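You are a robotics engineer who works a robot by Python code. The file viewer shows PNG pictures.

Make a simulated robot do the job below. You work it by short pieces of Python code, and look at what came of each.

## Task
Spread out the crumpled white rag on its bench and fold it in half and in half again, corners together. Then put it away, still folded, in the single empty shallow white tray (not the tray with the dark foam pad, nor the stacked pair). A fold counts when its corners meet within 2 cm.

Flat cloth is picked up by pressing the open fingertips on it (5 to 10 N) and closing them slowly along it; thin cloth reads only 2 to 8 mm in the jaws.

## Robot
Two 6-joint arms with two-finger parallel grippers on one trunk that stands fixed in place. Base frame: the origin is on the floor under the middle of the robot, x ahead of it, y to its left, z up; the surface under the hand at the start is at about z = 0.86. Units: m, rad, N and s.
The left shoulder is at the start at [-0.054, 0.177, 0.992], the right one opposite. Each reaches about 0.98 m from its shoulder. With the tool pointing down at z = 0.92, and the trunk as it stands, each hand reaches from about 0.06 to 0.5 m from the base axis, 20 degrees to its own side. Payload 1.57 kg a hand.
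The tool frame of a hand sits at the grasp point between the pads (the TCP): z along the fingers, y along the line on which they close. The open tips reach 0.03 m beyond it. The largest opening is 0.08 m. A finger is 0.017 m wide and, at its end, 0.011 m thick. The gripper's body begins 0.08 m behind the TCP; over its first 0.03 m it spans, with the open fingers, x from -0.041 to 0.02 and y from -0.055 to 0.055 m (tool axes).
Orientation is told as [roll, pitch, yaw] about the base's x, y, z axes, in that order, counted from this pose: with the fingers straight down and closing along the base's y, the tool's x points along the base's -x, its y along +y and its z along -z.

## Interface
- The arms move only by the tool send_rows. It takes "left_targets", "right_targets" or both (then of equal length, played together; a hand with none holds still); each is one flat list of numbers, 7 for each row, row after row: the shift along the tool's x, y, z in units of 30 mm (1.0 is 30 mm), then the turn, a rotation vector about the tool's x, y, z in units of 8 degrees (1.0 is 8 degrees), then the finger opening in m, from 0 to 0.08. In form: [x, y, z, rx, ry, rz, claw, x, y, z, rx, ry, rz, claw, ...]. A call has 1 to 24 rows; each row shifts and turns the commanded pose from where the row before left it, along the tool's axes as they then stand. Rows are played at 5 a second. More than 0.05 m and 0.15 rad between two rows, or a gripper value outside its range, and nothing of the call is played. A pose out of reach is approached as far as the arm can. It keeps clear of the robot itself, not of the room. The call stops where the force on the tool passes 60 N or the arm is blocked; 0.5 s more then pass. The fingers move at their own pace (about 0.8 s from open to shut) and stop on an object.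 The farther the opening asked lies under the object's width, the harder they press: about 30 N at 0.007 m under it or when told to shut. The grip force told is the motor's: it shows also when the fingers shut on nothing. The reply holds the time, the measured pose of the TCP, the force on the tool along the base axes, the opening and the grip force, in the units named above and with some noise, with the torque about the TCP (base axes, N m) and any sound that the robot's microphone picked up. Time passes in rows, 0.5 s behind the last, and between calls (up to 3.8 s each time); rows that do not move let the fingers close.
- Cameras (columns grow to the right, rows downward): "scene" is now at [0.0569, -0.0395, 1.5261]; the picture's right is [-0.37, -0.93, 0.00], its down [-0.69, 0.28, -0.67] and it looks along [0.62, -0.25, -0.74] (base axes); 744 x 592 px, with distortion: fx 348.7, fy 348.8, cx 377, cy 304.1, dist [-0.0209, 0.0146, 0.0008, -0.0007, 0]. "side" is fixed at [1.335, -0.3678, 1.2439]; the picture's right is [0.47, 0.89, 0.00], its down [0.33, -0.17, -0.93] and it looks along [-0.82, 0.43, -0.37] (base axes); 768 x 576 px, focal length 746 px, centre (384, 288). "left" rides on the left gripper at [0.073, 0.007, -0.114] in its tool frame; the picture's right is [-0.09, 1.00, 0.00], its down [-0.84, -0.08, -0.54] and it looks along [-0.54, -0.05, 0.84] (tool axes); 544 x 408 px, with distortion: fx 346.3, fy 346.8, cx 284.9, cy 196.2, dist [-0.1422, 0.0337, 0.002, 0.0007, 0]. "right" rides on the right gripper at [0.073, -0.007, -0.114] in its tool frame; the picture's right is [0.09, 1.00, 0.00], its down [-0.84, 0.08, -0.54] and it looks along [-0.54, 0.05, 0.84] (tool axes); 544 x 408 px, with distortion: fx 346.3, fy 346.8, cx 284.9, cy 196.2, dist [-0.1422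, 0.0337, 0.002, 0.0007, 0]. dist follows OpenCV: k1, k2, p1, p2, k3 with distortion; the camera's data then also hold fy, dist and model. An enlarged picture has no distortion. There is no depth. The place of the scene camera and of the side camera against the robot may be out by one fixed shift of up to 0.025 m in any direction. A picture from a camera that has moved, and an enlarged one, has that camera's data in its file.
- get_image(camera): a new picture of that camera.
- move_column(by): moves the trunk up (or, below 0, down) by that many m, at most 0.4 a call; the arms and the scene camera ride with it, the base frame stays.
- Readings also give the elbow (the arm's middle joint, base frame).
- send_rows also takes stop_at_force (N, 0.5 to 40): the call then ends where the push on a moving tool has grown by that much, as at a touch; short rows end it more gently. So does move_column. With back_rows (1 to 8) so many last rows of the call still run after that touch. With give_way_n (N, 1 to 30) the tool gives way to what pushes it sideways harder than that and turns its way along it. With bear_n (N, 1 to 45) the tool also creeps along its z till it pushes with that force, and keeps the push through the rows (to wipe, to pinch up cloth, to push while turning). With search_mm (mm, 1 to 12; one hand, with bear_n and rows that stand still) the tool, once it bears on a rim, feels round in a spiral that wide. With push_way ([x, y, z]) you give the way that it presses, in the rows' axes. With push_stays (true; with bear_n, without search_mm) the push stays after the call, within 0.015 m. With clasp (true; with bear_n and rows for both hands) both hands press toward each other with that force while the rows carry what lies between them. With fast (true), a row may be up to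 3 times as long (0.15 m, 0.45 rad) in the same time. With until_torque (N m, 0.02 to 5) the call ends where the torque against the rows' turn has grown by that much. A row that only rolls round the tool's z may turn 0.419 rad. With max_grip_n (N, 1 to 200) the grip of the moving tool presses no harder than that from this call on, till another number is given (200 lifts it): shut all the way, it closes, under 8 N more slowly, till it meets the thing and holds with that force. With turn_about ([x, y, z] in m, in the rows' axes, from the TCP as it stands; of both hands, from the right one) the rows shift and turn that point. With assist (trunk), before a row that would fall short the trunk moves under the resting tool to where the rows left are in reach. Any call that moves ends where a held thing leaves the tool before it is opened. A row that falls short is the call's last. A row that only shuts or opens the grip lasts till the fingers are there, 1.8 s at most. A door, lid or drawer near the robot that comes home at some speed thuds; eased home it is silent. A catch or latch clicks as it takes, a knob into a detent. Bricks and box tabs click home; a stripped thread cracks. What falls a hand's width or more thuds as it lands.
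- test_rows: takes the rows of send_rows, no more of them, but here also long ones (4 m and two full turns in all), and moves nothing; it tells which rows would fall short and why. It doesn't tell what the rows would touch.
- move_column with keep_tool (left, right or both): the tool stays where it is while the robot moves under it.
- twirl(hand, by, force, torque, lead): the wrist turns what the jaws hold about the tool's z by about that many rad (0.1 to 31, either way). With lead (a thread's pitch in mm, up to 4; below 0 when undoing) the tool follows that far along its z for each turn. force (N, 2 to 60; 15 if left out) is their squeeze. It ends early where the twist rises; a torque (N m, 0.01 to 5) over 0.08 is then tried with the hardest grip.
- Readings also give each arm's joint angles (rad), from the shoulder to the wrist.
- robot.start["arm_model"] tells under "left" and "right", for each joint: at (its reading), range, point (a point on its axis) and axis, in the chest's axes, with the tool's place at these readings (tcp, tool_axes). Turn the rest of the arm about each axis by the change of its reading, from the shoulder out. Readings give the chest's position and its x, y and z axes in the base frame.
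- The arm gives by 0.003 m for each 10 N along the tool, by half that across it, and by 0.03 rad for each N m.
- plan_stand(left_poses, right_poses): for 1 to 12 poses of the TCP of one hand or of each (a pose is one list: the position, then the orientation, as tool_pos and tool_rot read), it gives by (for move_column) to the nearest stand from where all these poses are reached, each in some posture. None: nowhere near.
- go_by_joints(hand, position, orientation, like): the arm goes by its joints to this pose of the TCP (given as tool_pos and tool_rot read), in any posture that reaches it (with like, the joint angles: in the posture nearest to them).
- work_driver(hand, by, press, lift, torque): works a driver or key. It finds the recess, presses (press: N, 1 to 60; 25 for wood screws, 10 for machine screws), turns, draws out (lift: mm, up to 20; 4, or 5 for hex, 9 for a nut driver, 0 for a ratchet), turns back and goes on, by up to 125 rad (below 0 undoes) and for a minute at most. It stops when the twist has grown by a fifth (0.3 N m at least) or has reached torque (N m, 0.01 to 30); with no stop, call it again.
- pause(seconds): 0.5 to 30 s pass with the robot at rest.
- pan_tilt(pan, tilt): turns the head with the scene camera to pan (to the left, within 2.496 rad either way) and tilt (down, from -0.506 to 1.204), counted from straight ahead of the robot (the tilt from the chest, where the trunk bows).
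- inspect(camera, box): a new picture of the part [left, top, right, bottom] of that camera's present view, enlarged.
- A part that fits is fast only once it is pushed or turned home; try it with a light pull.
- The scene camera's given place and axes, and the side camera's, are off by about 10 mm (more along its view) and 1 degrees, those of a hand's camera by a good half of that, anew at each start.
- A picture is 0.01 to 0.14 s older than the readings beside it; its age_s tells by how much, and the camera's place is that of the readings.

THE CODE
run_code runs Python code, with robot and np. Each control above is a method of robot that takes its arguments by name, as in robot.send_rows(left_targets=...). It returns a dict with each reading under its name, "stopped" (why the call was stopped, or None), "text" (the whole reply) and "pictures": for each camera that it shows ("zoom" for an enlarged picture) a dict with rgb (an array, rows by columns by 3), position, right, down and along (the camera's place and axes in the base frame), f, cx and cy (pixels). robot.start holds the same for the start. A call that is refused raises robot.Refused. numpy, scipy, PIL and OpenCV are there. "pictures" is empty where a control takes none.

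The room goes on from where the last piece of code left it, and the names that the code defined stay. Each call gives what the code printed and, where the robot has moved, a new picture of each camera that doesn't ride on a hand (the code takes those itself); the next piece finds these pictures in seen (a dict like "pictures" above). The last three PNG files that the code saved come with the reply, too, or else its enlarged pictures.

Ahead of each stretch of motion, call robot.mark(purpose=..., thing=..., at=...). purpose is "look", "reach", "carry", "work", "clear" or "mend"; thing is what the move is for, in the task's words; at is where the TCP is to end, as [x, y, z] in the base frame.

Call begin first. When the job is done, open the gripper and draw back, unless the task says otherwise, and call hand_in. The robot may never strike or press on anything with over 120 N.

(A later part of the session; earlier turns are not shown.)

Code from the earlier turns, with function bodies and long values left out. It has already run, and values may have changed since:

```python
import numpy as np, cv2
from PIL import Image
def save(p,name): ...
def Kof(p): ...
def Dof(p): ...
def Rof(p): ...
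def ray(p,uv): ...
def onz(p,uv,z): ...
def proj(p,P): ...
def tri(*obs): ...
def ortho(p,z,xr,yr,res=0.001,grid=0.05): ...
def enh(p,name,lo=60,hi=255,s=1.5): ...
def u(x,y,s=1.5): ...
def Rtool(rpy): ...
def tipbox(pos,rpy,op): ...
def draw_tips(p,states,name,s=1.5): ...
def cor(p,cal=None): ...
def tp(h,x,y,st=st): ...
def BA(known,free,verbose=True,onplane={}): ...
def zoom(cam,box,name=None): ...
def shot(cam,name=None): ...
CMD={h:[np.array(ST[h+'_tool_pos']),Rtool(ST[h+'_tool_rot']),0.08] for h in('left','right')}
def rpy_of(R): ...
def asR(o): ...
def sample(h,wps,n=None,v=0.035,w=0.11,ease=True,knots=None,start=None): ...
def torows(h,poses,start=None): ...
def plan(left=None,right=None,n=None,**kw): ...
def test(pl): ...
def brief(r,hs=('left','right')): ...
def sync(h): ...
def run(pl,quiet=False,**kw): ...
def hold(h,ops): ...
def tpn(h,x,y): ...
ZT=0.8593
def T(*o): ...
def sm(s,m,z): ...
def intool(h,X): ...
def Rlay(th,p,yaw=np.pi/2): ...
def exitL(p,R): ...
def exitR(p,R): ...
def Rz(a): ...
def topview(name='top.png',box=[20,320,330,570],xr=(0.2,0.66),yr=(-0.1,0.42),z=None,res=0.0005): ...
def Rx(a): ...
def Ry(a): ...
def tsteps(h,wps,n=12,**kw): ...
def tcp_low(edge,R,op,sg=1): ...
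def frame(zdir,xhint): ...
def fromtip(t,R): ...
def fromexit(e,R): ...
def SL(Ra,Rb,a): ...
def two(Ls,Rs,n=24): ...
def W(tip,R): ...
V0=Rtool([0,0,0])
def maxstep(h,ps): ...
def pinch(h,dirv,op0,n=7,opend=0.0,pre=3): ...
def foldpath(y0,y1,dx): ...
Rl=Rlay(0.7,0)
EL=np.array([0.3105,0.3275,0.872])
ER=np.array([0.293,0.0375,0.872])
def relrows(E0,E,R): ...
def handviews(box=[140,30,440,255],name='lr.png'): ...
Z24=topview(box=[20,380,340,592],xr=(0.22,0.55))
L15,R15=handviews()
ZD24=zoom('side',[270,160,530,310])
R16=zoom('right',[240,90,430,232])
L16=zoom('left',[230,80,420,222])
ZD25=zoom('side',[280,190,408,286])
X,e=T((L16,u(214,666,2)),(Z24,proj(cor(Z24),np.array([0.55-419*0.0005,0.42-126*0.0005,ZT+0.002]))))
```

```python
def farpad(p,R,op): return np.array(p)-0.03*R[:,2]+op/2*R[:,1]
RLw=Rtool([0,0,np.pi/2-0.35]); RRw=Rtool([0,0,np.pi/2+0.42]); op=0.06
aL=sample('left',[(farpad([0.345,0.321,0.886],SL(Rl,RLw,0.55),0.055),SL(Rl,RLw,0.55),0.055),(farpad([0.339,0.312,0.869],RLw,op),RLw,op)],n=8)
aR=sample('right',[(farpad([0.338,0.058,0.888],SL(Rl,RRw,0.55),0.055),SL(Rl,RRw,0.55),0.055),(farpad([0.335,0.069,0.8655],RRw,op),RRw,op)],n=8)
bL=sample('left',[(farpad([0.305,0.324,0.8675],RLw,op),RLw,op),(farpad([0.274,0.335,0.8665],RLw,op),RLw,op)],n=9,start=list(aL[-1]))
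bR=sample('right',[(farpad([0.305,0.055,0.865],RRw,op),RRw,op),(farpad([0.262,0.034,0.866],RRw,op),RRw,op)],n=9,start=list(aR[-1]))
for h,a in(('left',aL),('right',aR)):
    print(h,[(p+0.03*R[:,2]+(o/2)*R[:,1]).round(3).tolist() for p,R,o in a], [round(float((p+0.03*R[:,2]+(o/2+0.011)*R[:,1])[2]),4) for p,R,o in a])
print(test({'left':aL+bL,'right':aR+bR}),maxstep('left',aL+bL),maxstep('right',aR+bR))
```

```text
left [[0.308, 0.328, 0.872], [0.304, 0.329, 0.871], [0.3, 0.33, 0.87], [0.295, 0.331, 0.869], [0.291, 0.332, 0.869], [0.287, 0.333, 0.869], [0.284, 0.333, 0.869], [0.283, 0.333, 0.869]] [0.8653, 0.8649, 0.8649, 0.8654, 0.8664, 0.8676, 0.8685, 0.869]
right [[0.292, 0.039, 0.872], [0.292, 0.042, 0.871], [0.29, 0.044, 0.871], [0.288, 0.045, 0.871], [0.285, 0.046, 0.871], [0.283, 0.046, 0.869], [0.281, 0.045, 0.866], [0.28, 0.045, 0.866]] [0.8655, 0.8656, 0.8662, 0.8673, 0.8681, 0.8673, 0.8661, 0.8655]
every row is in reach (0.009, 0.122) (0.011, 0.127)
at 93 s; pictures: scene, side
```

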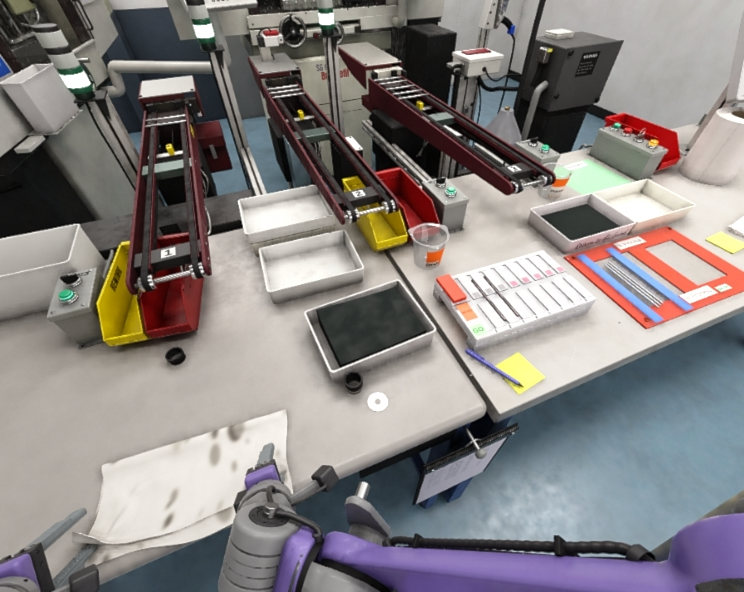

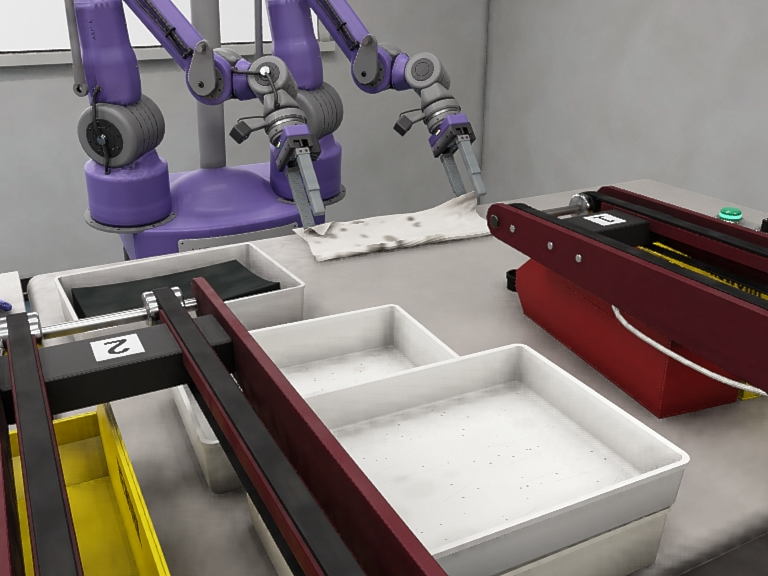

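```python
def lift(ps,dz): return [(p+[0,0,d],R,o) for (p,R,o),d in zip(ps,dz)]
dz=[0.001,0.002,0.002,0.002,0.002,0.001,0.0005,0]
robot.mark(purpose='mend',thing='curled top corners of the rag: brush them flat',at=[float(x) for x in bR[-1][0]])
r=run({'left':lift(aL,dz),'right':lift(aR,dz)})
print(tpn('right',0,-1).round(4),tpn('left',0,-1).round(4))
L17,R17=handviews([130,60,450,300])
ZD26=zoom('side',[280,190,408,286]); enh(ZD26,'zd26.png',40,230,1.5)
```

```text
t 95.1 stopped None
  left [0.3087, 0.3212, 0.8965] [-0.001, 0.004, 1.224] F [-0.1, 0.0, -0.4] open 0.0596 grip 0.0
  right [0.3081, 0.0563, 0.8946] [0.008, -0.004, 1.989] F [-0.1, 0.3, 0.2] open 0.06 grip 0.1
[0.3352 0.0685 0.8644] [0.3367 0.3109 0.8665]
at 95 s; pictures: scene, side, lr.png, zd26.png
```

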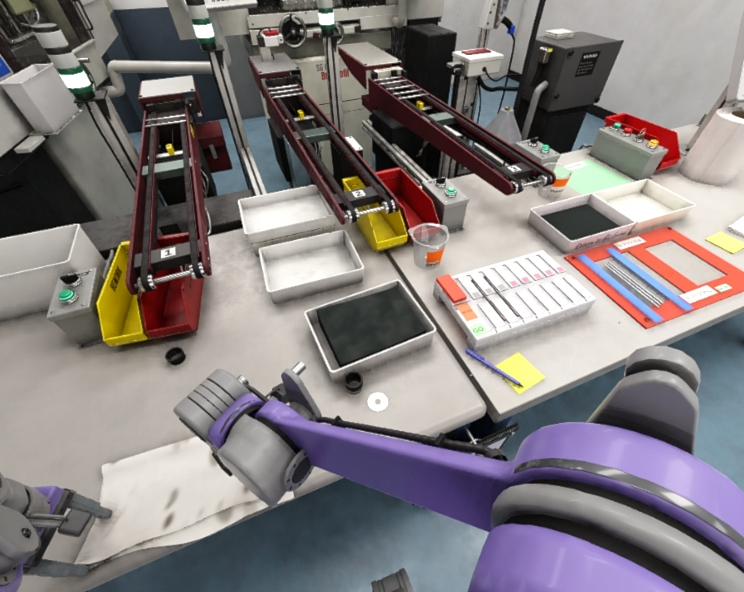

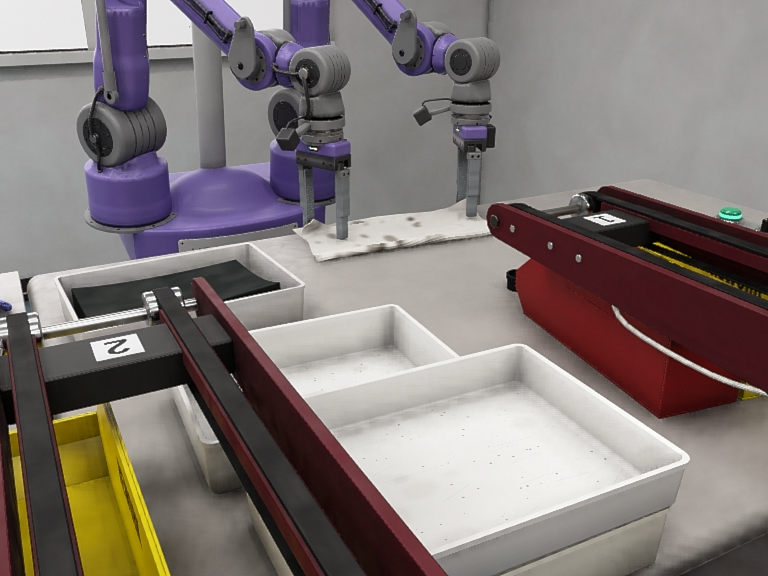

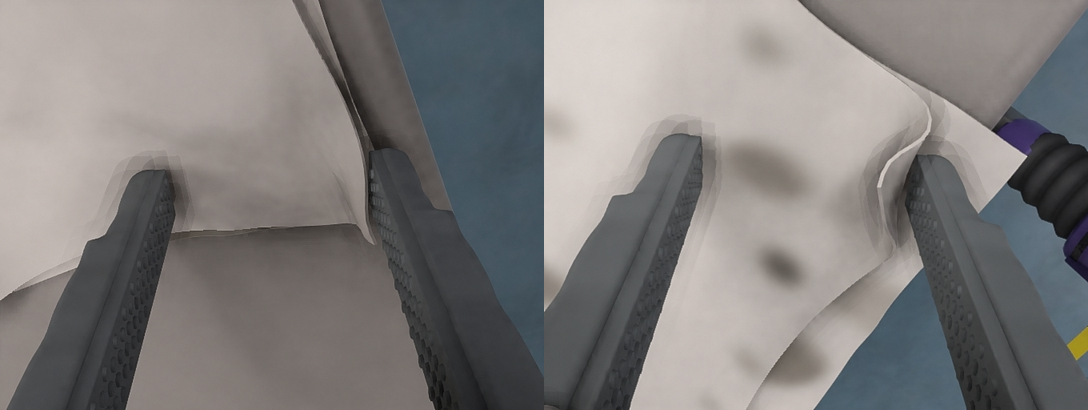

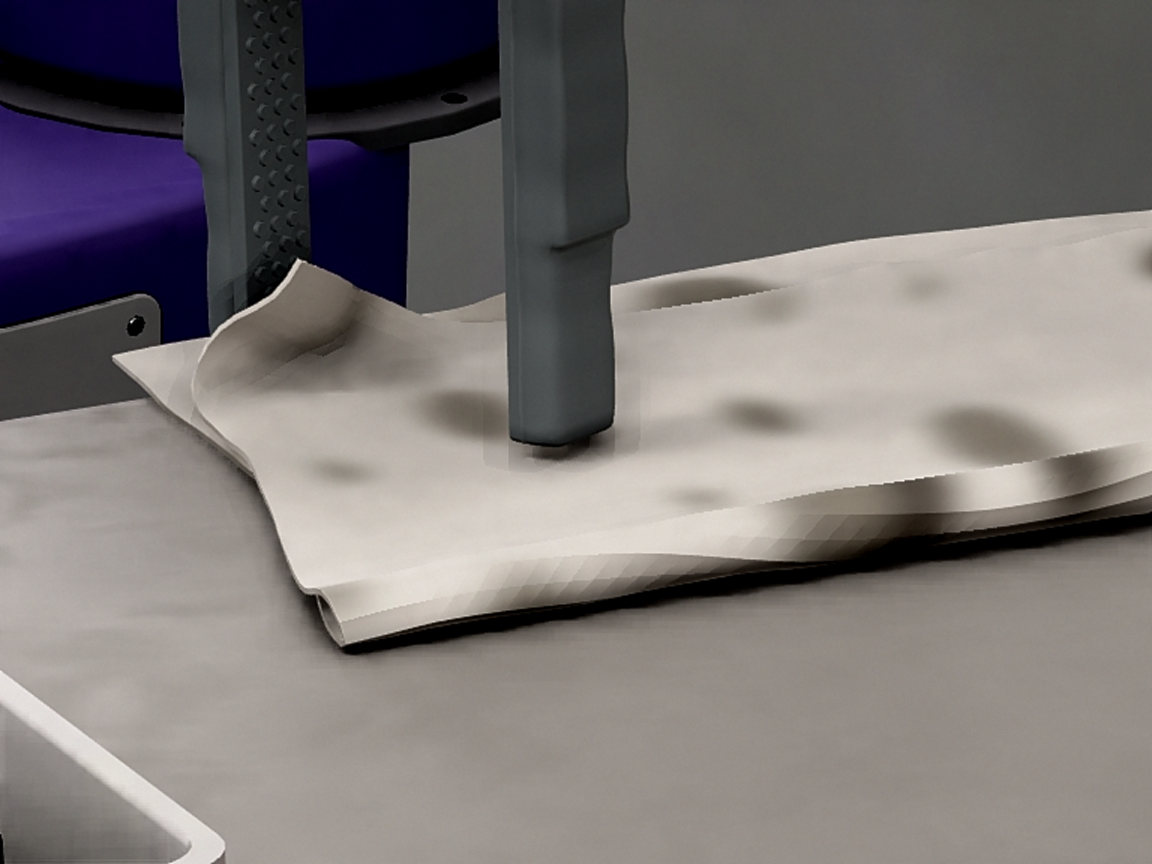

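```python
pl=plan(left=[(farpad([0.305,0.324,0.870],RLw,op),RLw,op)],right=[(farpad([0.297,0.051,0.868],RRw,op),RRw,op)],n=6)
r=run(pl)
```

```text
t 96.8 stopped None
  left [0.2747, 0.3324, 0.8973] [-0.001, 0.004, 1.224] F [0.3, -0.5, 0.2] open 0.0596 grip 0.1
  right [0.2694, 0.0397, 0.8976] [0.008, -0.004, 1.989] F [-0.2, 0.1, -0.9] open 0.06 grip 0.0
at 97 s; pictures: scene, side
```

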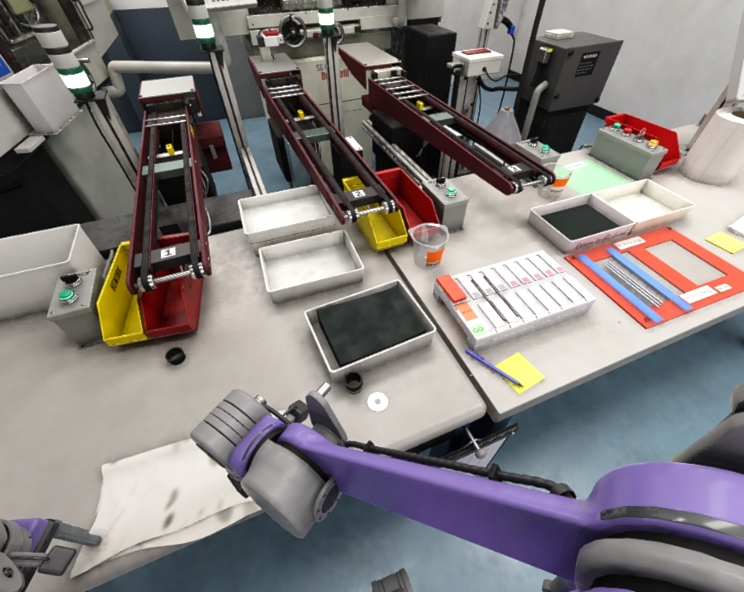

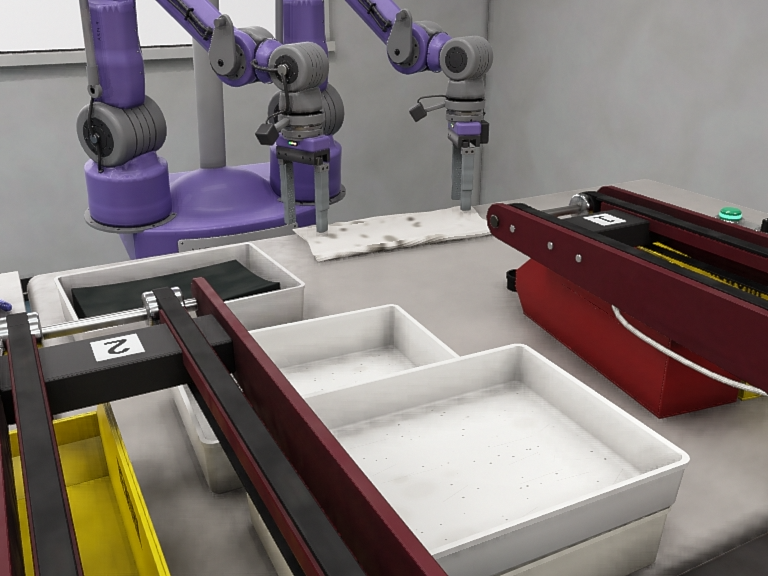

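```python
L18,R18=handviews([130,60,450,300])
ZD27=zoom('side',[270,160,530,310]); enh(ZD27,'zd27.png',20,250,1.5)
a=ortho(cor(L18),ZT+0.003,(0.23,0.34),(0.28,0.38),res=0.0002,grid=0.01); b=ortho(cor(R18),ZT+0.003,(0.23,0.34),(-0.01,0.09),res=0.0002,grid=0.01)
Image.fromarray(np.hstack([a,b])).save('lr2.png')
```

```text
at 97 s; pictures: lr.png, zd27.png, lr2.png
```

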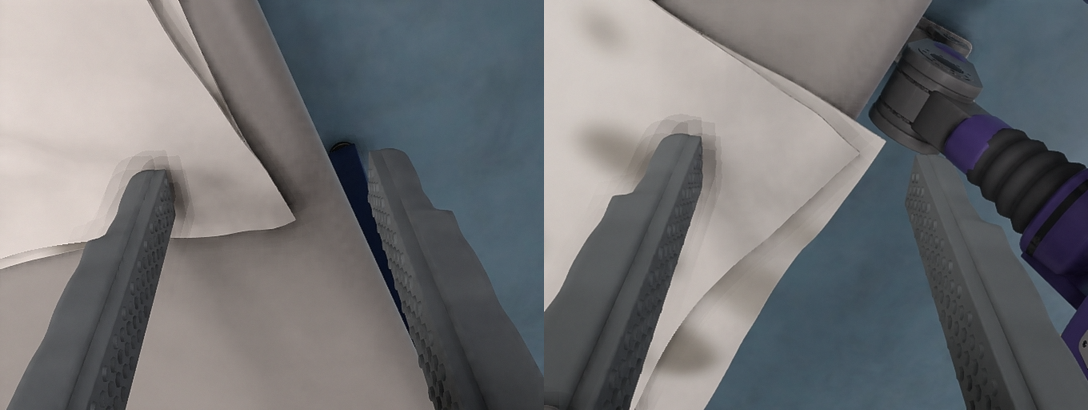

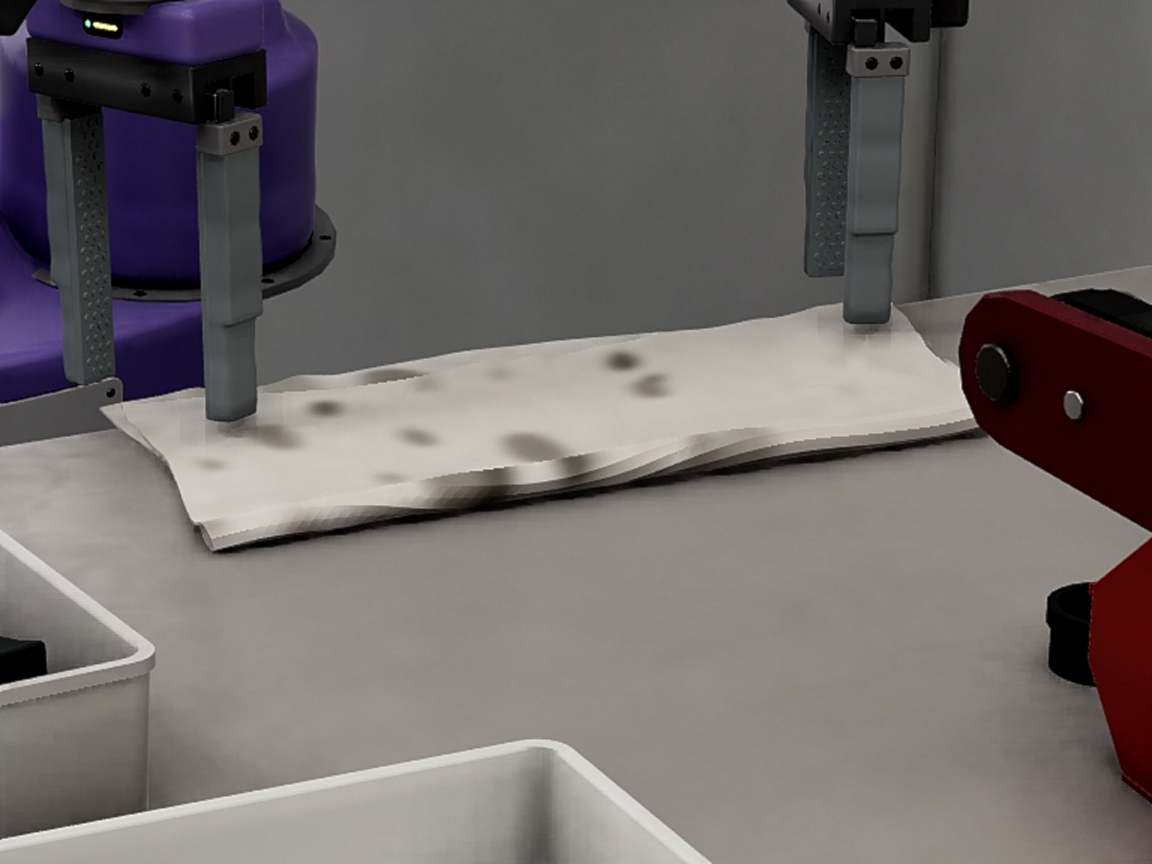

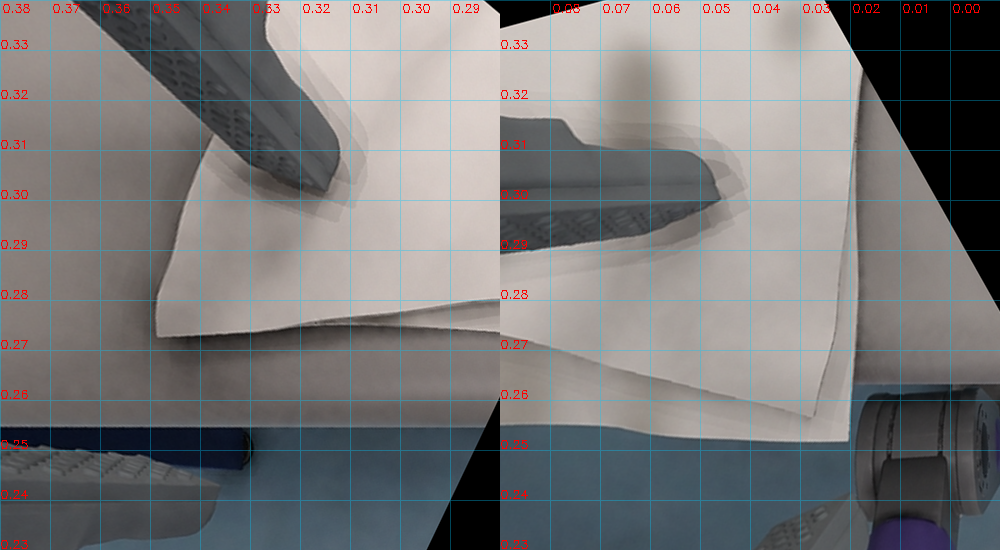

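```python
RN=Rz(-0.12)@Ry(-0.45)@V0; RF=Rz(-0.08)@Ry(0.0)@Rtool([0,0,np.pi])
op=0.034
tN=np.array([0.292,0.316,0.885]); tF=np.array([0.407,0.300,0.89])
pl=plan(left=[(CMD['left'][0]+[0.004,-0.002,0.02],SL(CMD['left'][1],RN,0.12),0.055),(fromtip(tN+[0,0,0.012],RN),SL(CMD['left'][1],RN,0.7),0.04),(fromtip(tN,RN),RN,op)],
        right=[(CMD['right'][0]+[0.012,0.01,0.035],SL(CMD['right'][1],RF,0.12),0.055),([0.385,0.2,0.95],SL(CMD['right'][1],RF,0.7),0.04),(fromtip(tF,RF),RF,op)],n=15,knots=[2.5,7.,5.])
print(test(pl),maxstep('left',pl['left']),maxstep('right',pl['right']))
for rollend in (0,0.3,0.5):
  for pf in (0,0.15):
    RF_=Rz(-0.08)@Ry(pf)@Rtool([0,0,np.pi])
    Ls=pl['left'][2::3]+sample('left',[W([0.29,0.30,0.863],RN),W([0.28,0.18,0.985],Rx(rollend/2)@RN),W([0.272,0.055,0.875],Rx(rollend)@RN),W([0.27,0.02,0.872],RN)],n=16,ease=False,knots=[1.,2.,2.,1.],start=list(pl['left'][-1]))
    Rs=pl['right'][2::3]+sample('right',[W([0.405,0.284,0.863],RF_),W([0.396,0.165,0.985],Rx(rollend/2)@RF_),W([0.387,0.04,0.875],Rx(rollend)@RF_),W([0.385,0.005,0.872],RF_)],n=16,ease=False,knots=[1.,2.,2.,1.],start=list(pl['right'][-1]))
    print(rollend,pf,test({'left':Ls,'right':Rs})[:200])
```

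```text
every row is in reach (0.009, 0.126) (0.035, 0.096)
0 0 every row is in reach
0 0.15 every row is in reach
0.3 0 every row is in reach
0.3 0.15 every row is in reach
0.5 0 every row is in reach
0.5 0.15 every row is in reach
at 97 s; pictures: scene, side
```

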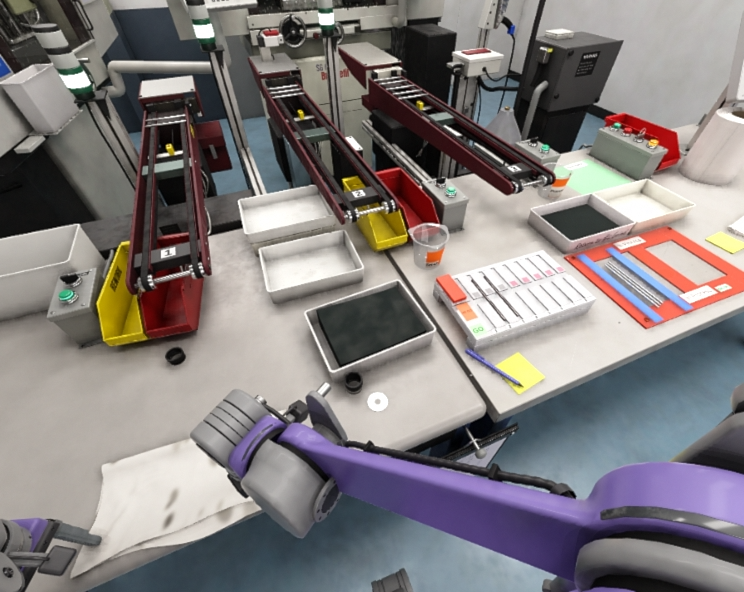

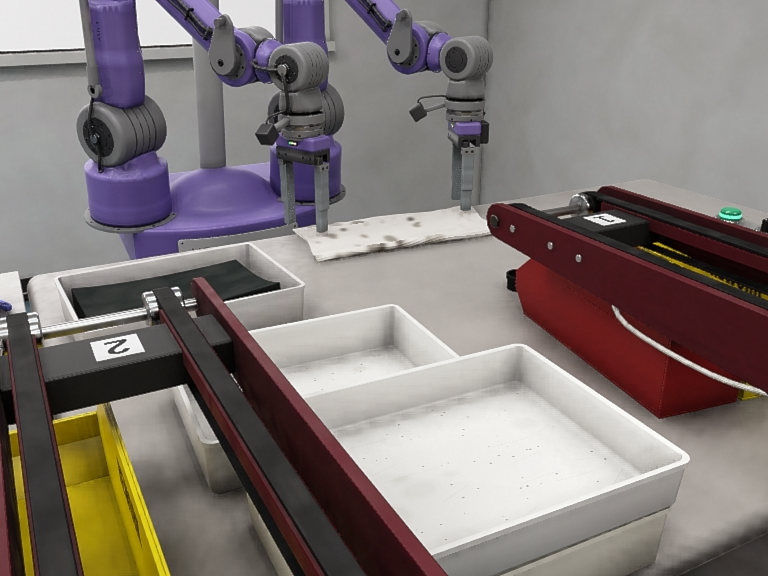

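```python
robot.mark(purpose='reach',thing='left end of the once-folded rag',at=[0.407,0.30,0.893])
r=run(pl)
L19=shot('left'); R19=shot('right')
a=ortho(cor(L19),ZT+0.003,(0.25,0.45),(0.26,0.38),res=0.00025,grid=0.01); b=ortho(cor(R19),ZT+0.003,(0.25,0.45),(0.26,0.38),res=0.00025,grid=0.01)
Image.fromarray(np.hstack([a,b])).save('lr2.png')
Image.fromarray(np.hstack([L19['rgb'],R19['rgb']]).astype(np.uint8)).save('lr.png')
Z28=topview(box=[20,380,340,592],xr=(0.22,0.55))
```

```text
t 100.3 stopped None
  left [0.2766, 0.3171, 0.911] [-0.006, -0.444, -0.116] F [-0.5, 0.3, 0.3] open 0.0342 grip 0.0
  right [0.407, 0.2996, 0.9182] [0.002, -0.009, 3.064] F [-0.1, 0.5, 0.7] open 0.0378 grip 0.1
at 100 s; pictures: scene, side, lr2.png, lr.png, top.png
```

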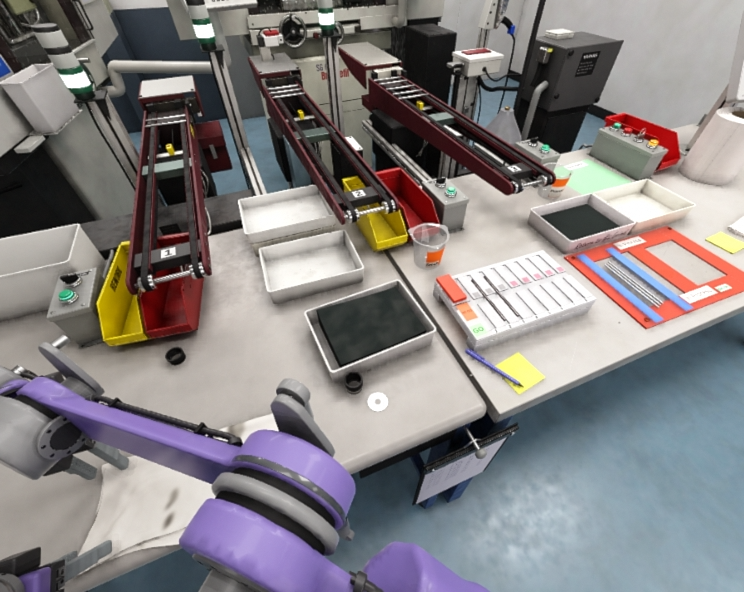

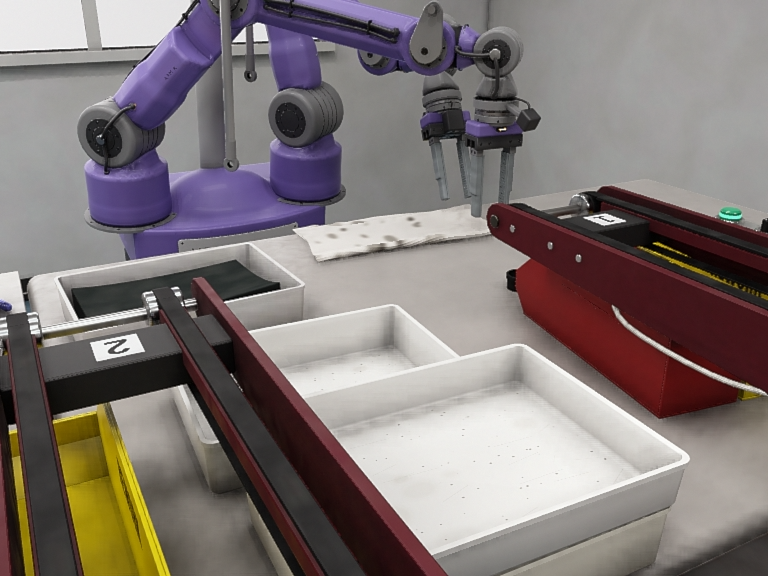

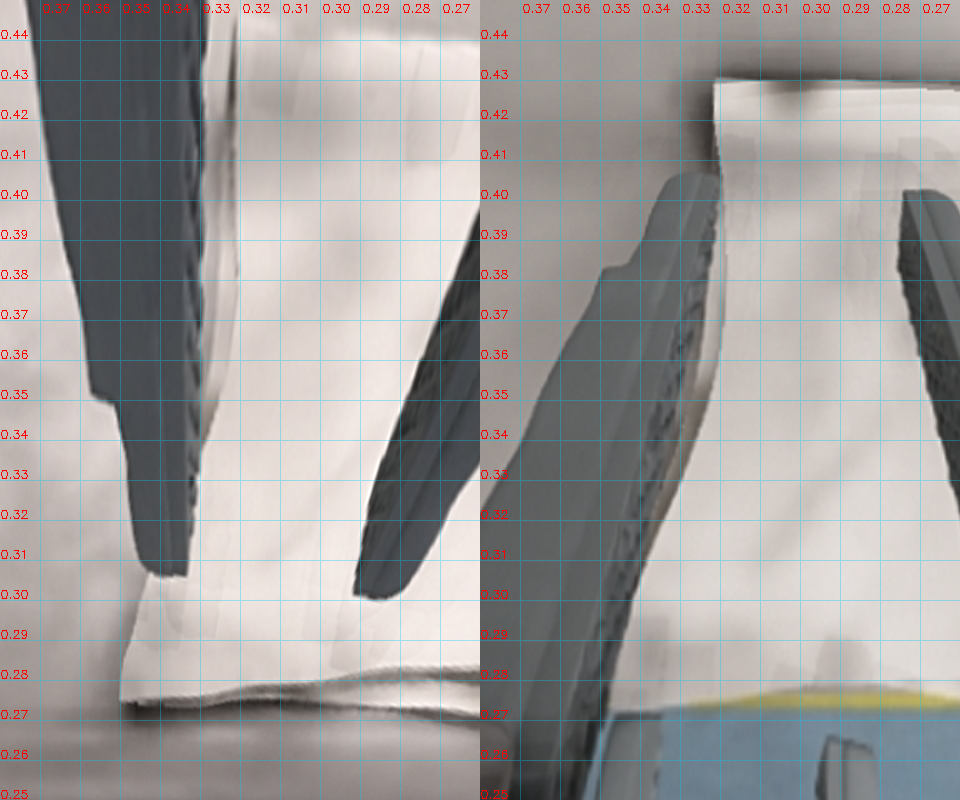

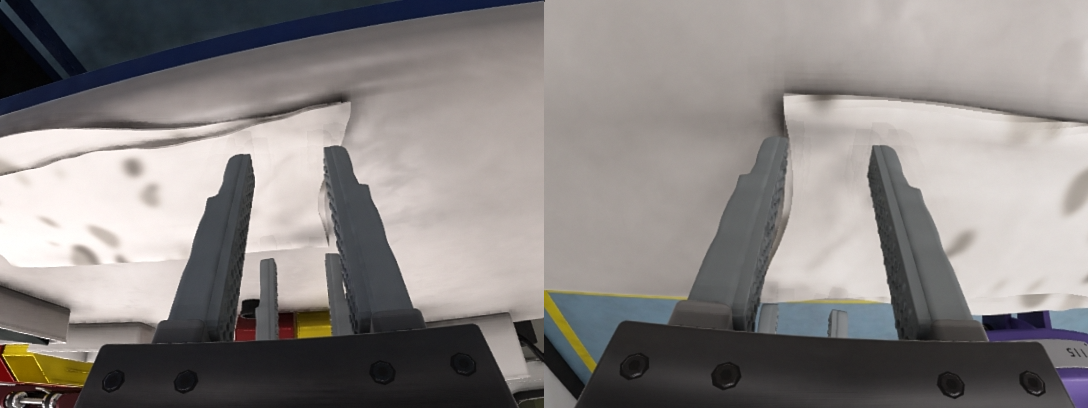

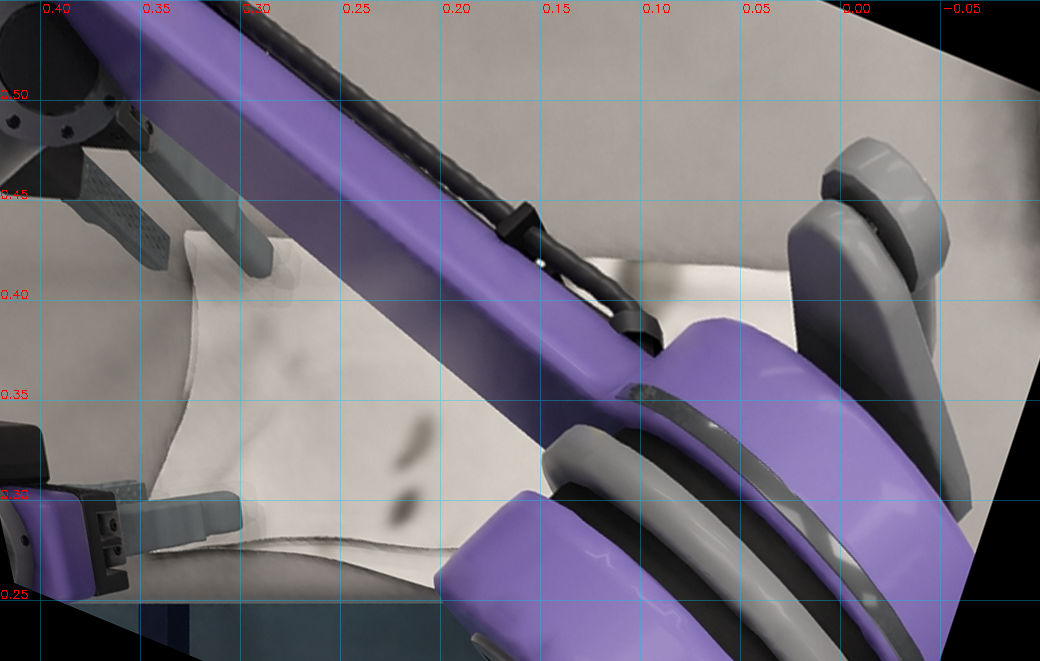

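```python
pl=plan(left=[(fromtip([0.297,0.318,0.8682],RN),RN,0.034)],right=[(fromtip([0.402,0.296,0.8648],RF),RF,0.034)],n=3,ease=False)
r=run(pl)
IN0={'left':tpn('left',0,-1),'right':tpn('right',0,1)}; print(IN0)
robot.mark(purpose='work',thing='left end of the rag: pinch up both layers',at=[0.401,0.285,0.893])
r=run({'left':pinch('left',-0.7*RN[:,1],0.034,n=8),'right':pinch('right',0.7*RF[:,1],0.034,n=8)},bear_n=8)
a,b=handviews([190,70,390,220])
```

```text
t 101.3 stopped None
  left [0.2822, 0.3194, 0.8935] [-0.009, -0.445, -0.115] F [0.1, 0.9, 0.7] open 0.0342 grip 0.0
  right [0.4022, 0.2961, 0.8928] [0.002, -0.009, 3.064] F [0.8, 0.1, 0.1] open 0.034 grip 0.0
{'left': array([0.29296904, 0.30067128, 0.86656169]), 'right': array([0.40060872, 0.27911227, 0.86283527])}
t 108.9 stopped None
  left [0.2824, 0.3082, 0.8925] [-0.002, -0.451, -0.114] F [1.0, 0.0, 8.8] open 0.0035 grip 6.6
  right [0.4009, 0.286, 0.8911] [0.002, -0.009, 3.062] F [-0.2, 0.6, 7.9] open 0.0031 grip 9.1
at 109 s; pictures: scene, side, lr.png
```

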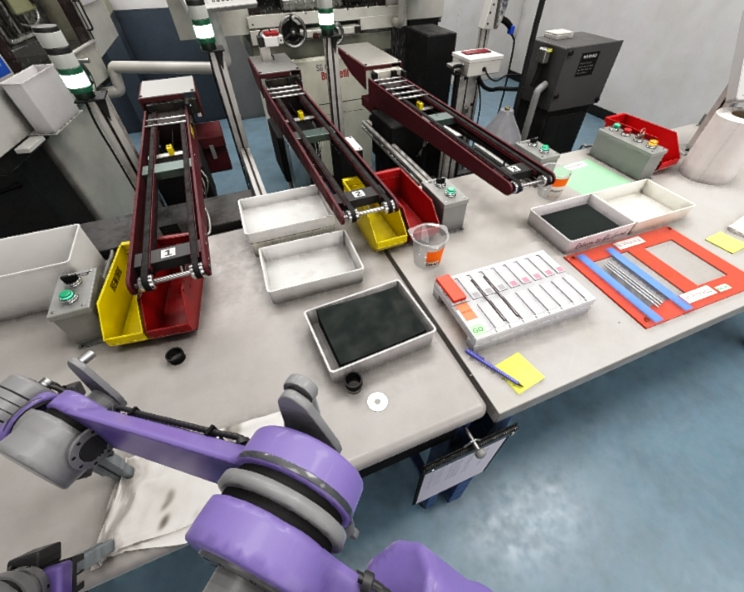

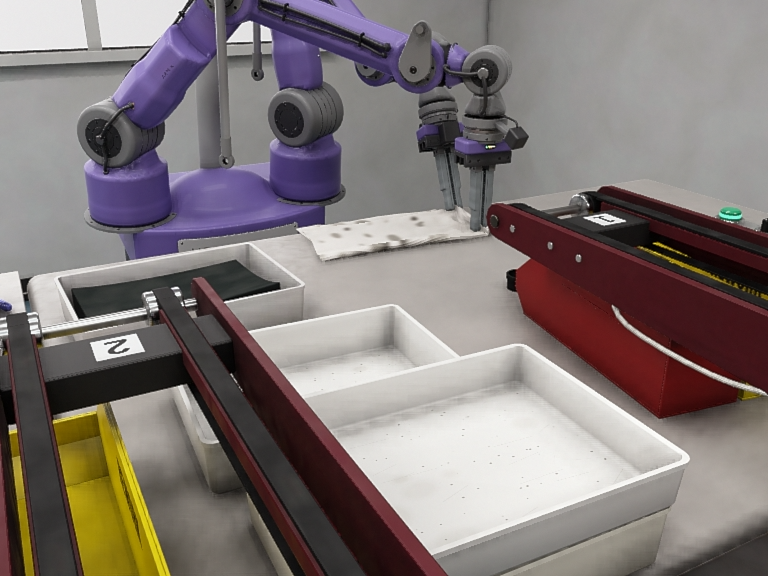

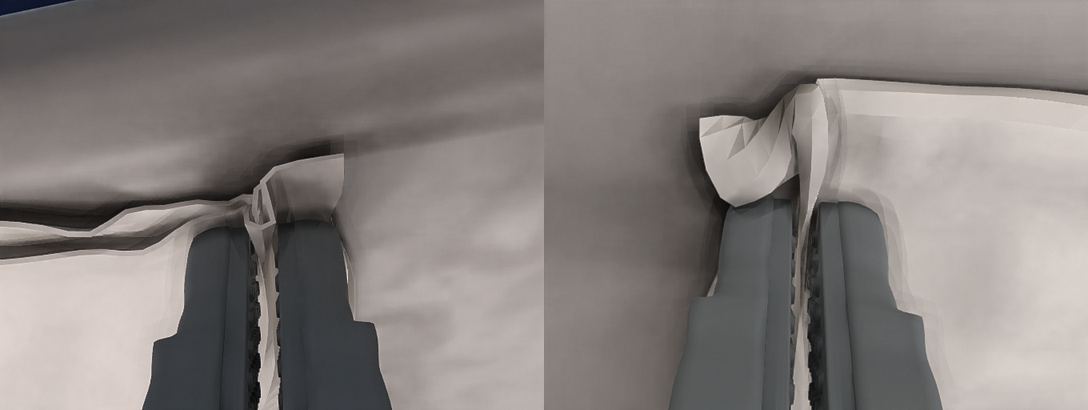

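```python
def tipof(h): return CMD[h][0]+0.03*CMD[h][1][:,2]
tN=tipof('left'); tF=tipof('right'); print(tN,tF)
def wp2(t0,R,dy,h,roll): 
    Rr=Rx(roll)@R; return W([t0[0]+0.064*dy,t0[1]+dy,t0[2]+h],Rr)
path=[(-0.008,0.022,0.0),(-0.06,0.08,0.05),(-0.122,0.118,0.2)]
pl=plan(left=[wp2(tN,RN,*q) for q in path],right=[wp2(tF,RF,*q) for q in path],n=11,knots=[2.2,4.5,4.3])
tx=test(pl); print(tx)
if 'every row' in tx:
    robot.mark(purpose='work',thing='white rag: second fold, left end to right end',at=[0.385,0.04,0.90])
    r=run(pl)
    L20=shot('left'); R20=shot('right')
    Image.fromarray(np.hstack([L20['rgb'],R20['rgb']]).astype(np.uint8)).save('lr.png')
    ZD29=zoom('side',[260,110,520,305]); enh(ZD29,'zd29.png',20,250,1.5)
    L21=zoom('left',[190,70,390,220]); enh(L21,'l21.png',0,250,2)
```

```text
[0.29538425 0.30665296 0.8654997 ] [0.40062609 0.28596166 0.86110127]
every row is in reach
t 111.5 stopped None
  left [0.2772, 0.1801, 1.0081] [0.214, -0.413, -0.207] F [-0.3, 0.6, 0.4] open 0.0036 grip 6.2
  right [0.3931, 0.1587, 1.0085] [-0.197, -0.015, 3.063] F [0.4, 0.5, -0.2] open 0.0031 grip 9.0
at 112 s; pictures: scene, side, lr.png, zd29.png, l21.png
```

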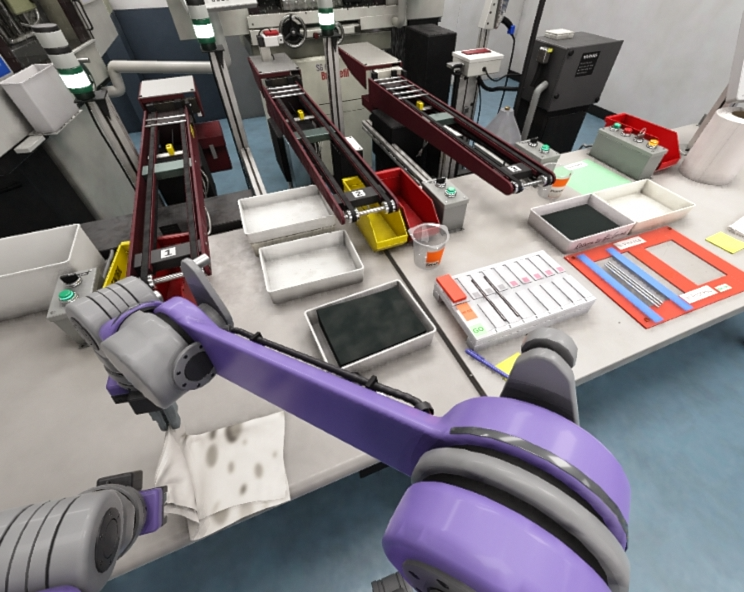

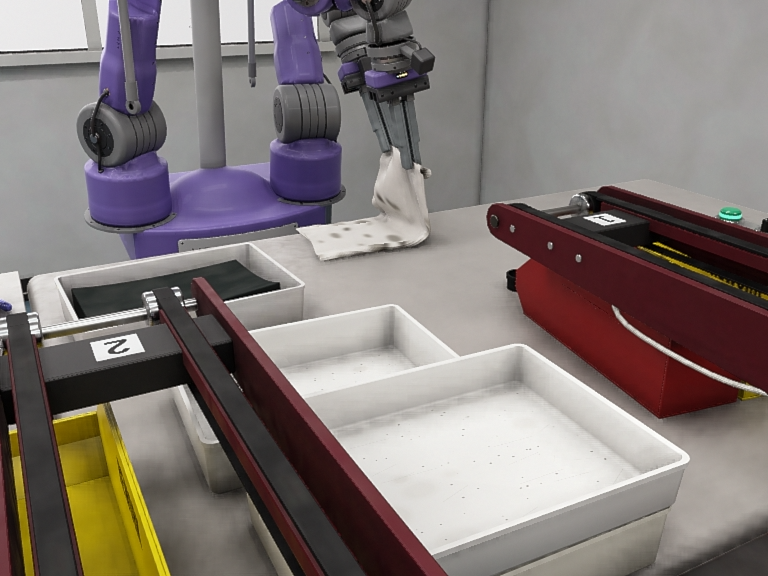

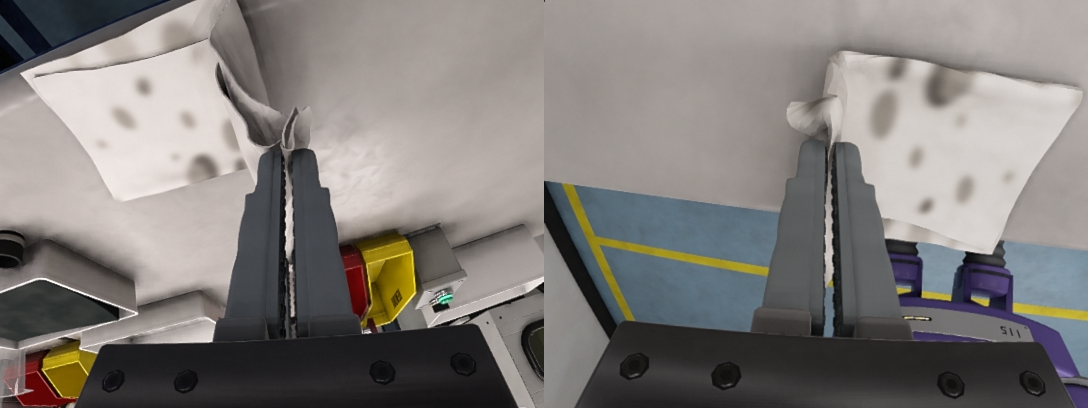

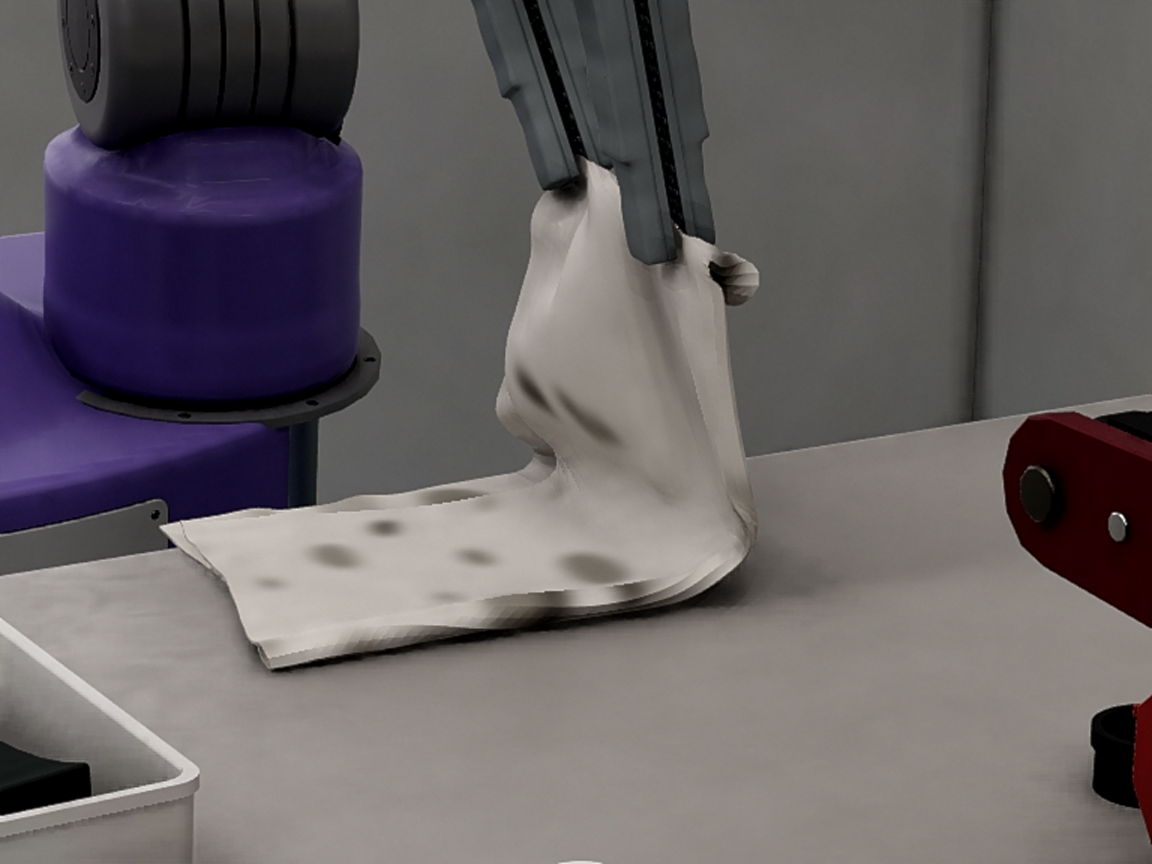

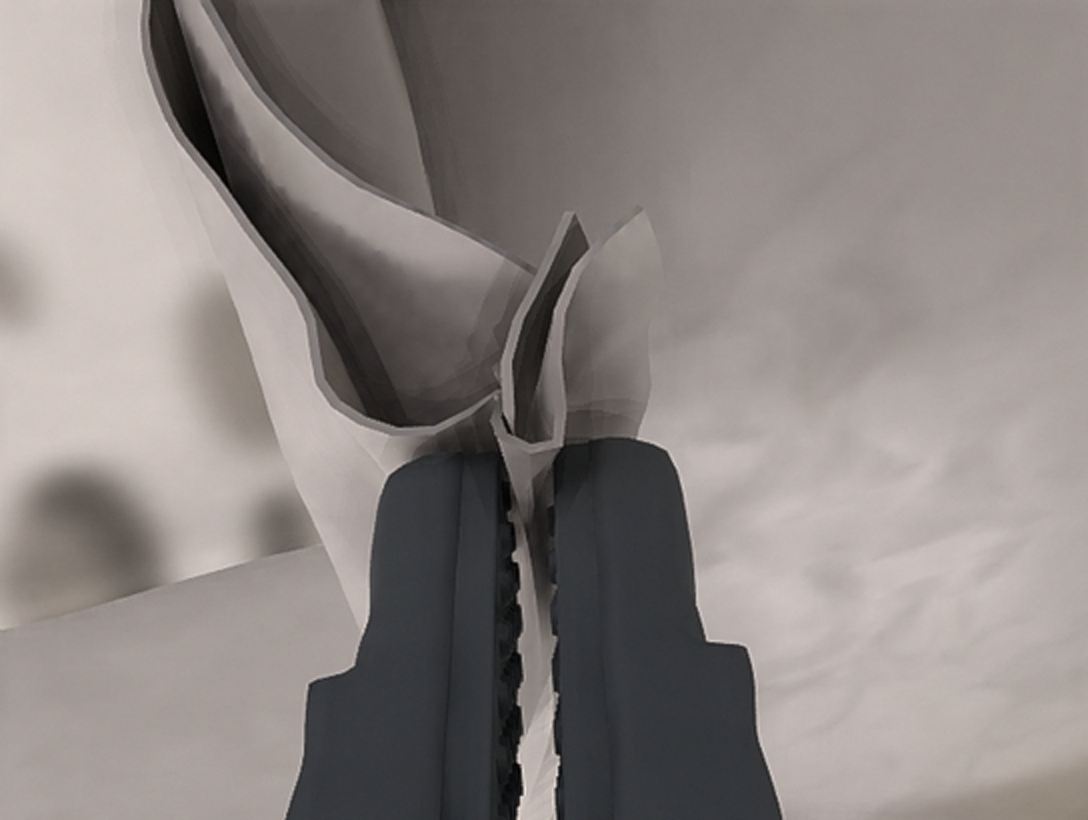

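```python
Z30=topview(box=[160,390,330,550],xr=(0.22,0.46),yr=(-0.03,0.21),res=0.0003)
a=ortho(cor(L20),ZT+0.003,(0.23,0.45),(-0.02,0.12),res=0.00028,grid=0.01); b=ortho(cor(R20),ZT+0.003,(0.23,0.45),(-0.02,0.12),res=0.00028,grid=0.01)
Image.fromarray(np.hstack([a,b])).save('lr2.png')
```

```text
at 112 s; pictures: top.png, lr2.png
```

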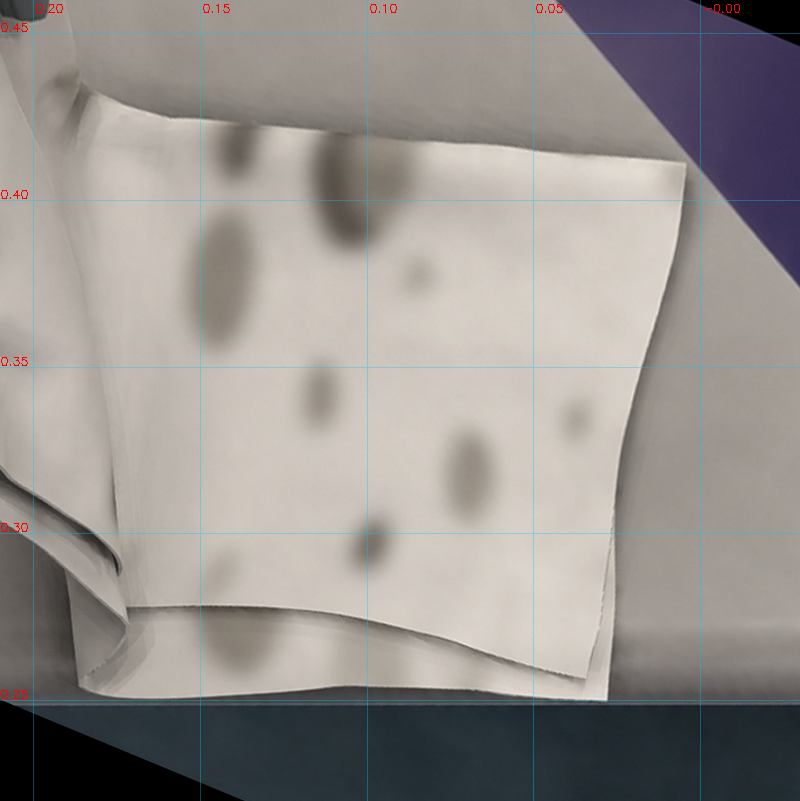

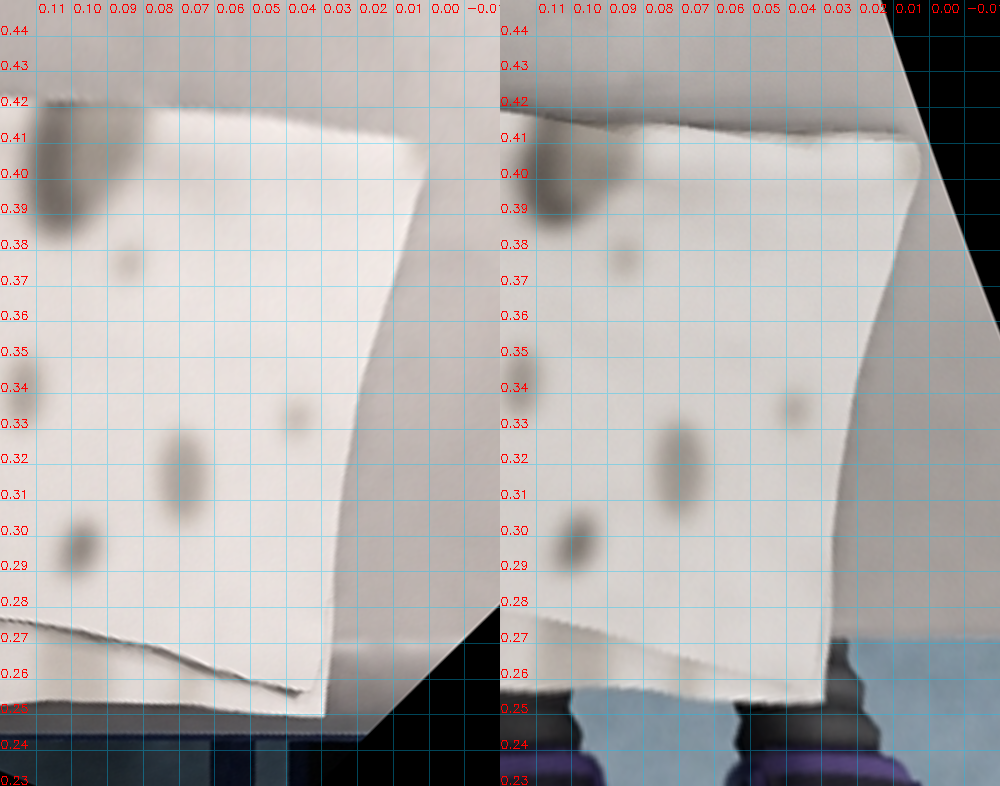

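```python
RN2=Rz(-0.1)@Ry(-0.45)@V0; RF2=Rz(-0.14)@Rtool([0,0,np.pi])
pl=plan(left=[W([0.282,0.122,0.932],Rx(0.22)@RN2),W([0.2785,0.083,0.887],Rx(0.08)@RN2),W([0.278,0.0765,0.879],RN2)],
        right=[W([0.3885,0.099,0.928],Rx(0.22)@RF2),W([0.385,0.060,0.883],Rx(0.08)@RF2),W([0.3845,0.054,0.875],RF2)],n=12,knots=[5.,4.,1.3])
tx=test(pl); print(tx)
if 'every row' in tx:
    r=run(pl)
    L22=shot('left'); R22=shot('right')
    a,b=handviews([110,10,480,287])
    ZD31=zoom('side',[270,170,450,305]); enh(ZD31,'zd31.png',20,250,1.5)
    Z31=topview(box=[160,390,330,550],xr=(0.22,0.46),yr=(-0.03,0.21),res=0.0003)
```

```text
every row is in reach
t 114.5 stopped None
  left [0.2655, 0.0788, 0.9045] [-0.003, -0.444, -0.1] F [0.1, 0.2, 1.2] open 0.0036 grip 5.9
  right [0.3834, 0.0542, 0.9034] [0.005, 0.004, 2.998] F [-0.5, -0.7, -0.2] open 0.0031 grip 9.1
at 114 s; pictures: scene, side, lr.png, zd31.png, top.png
```

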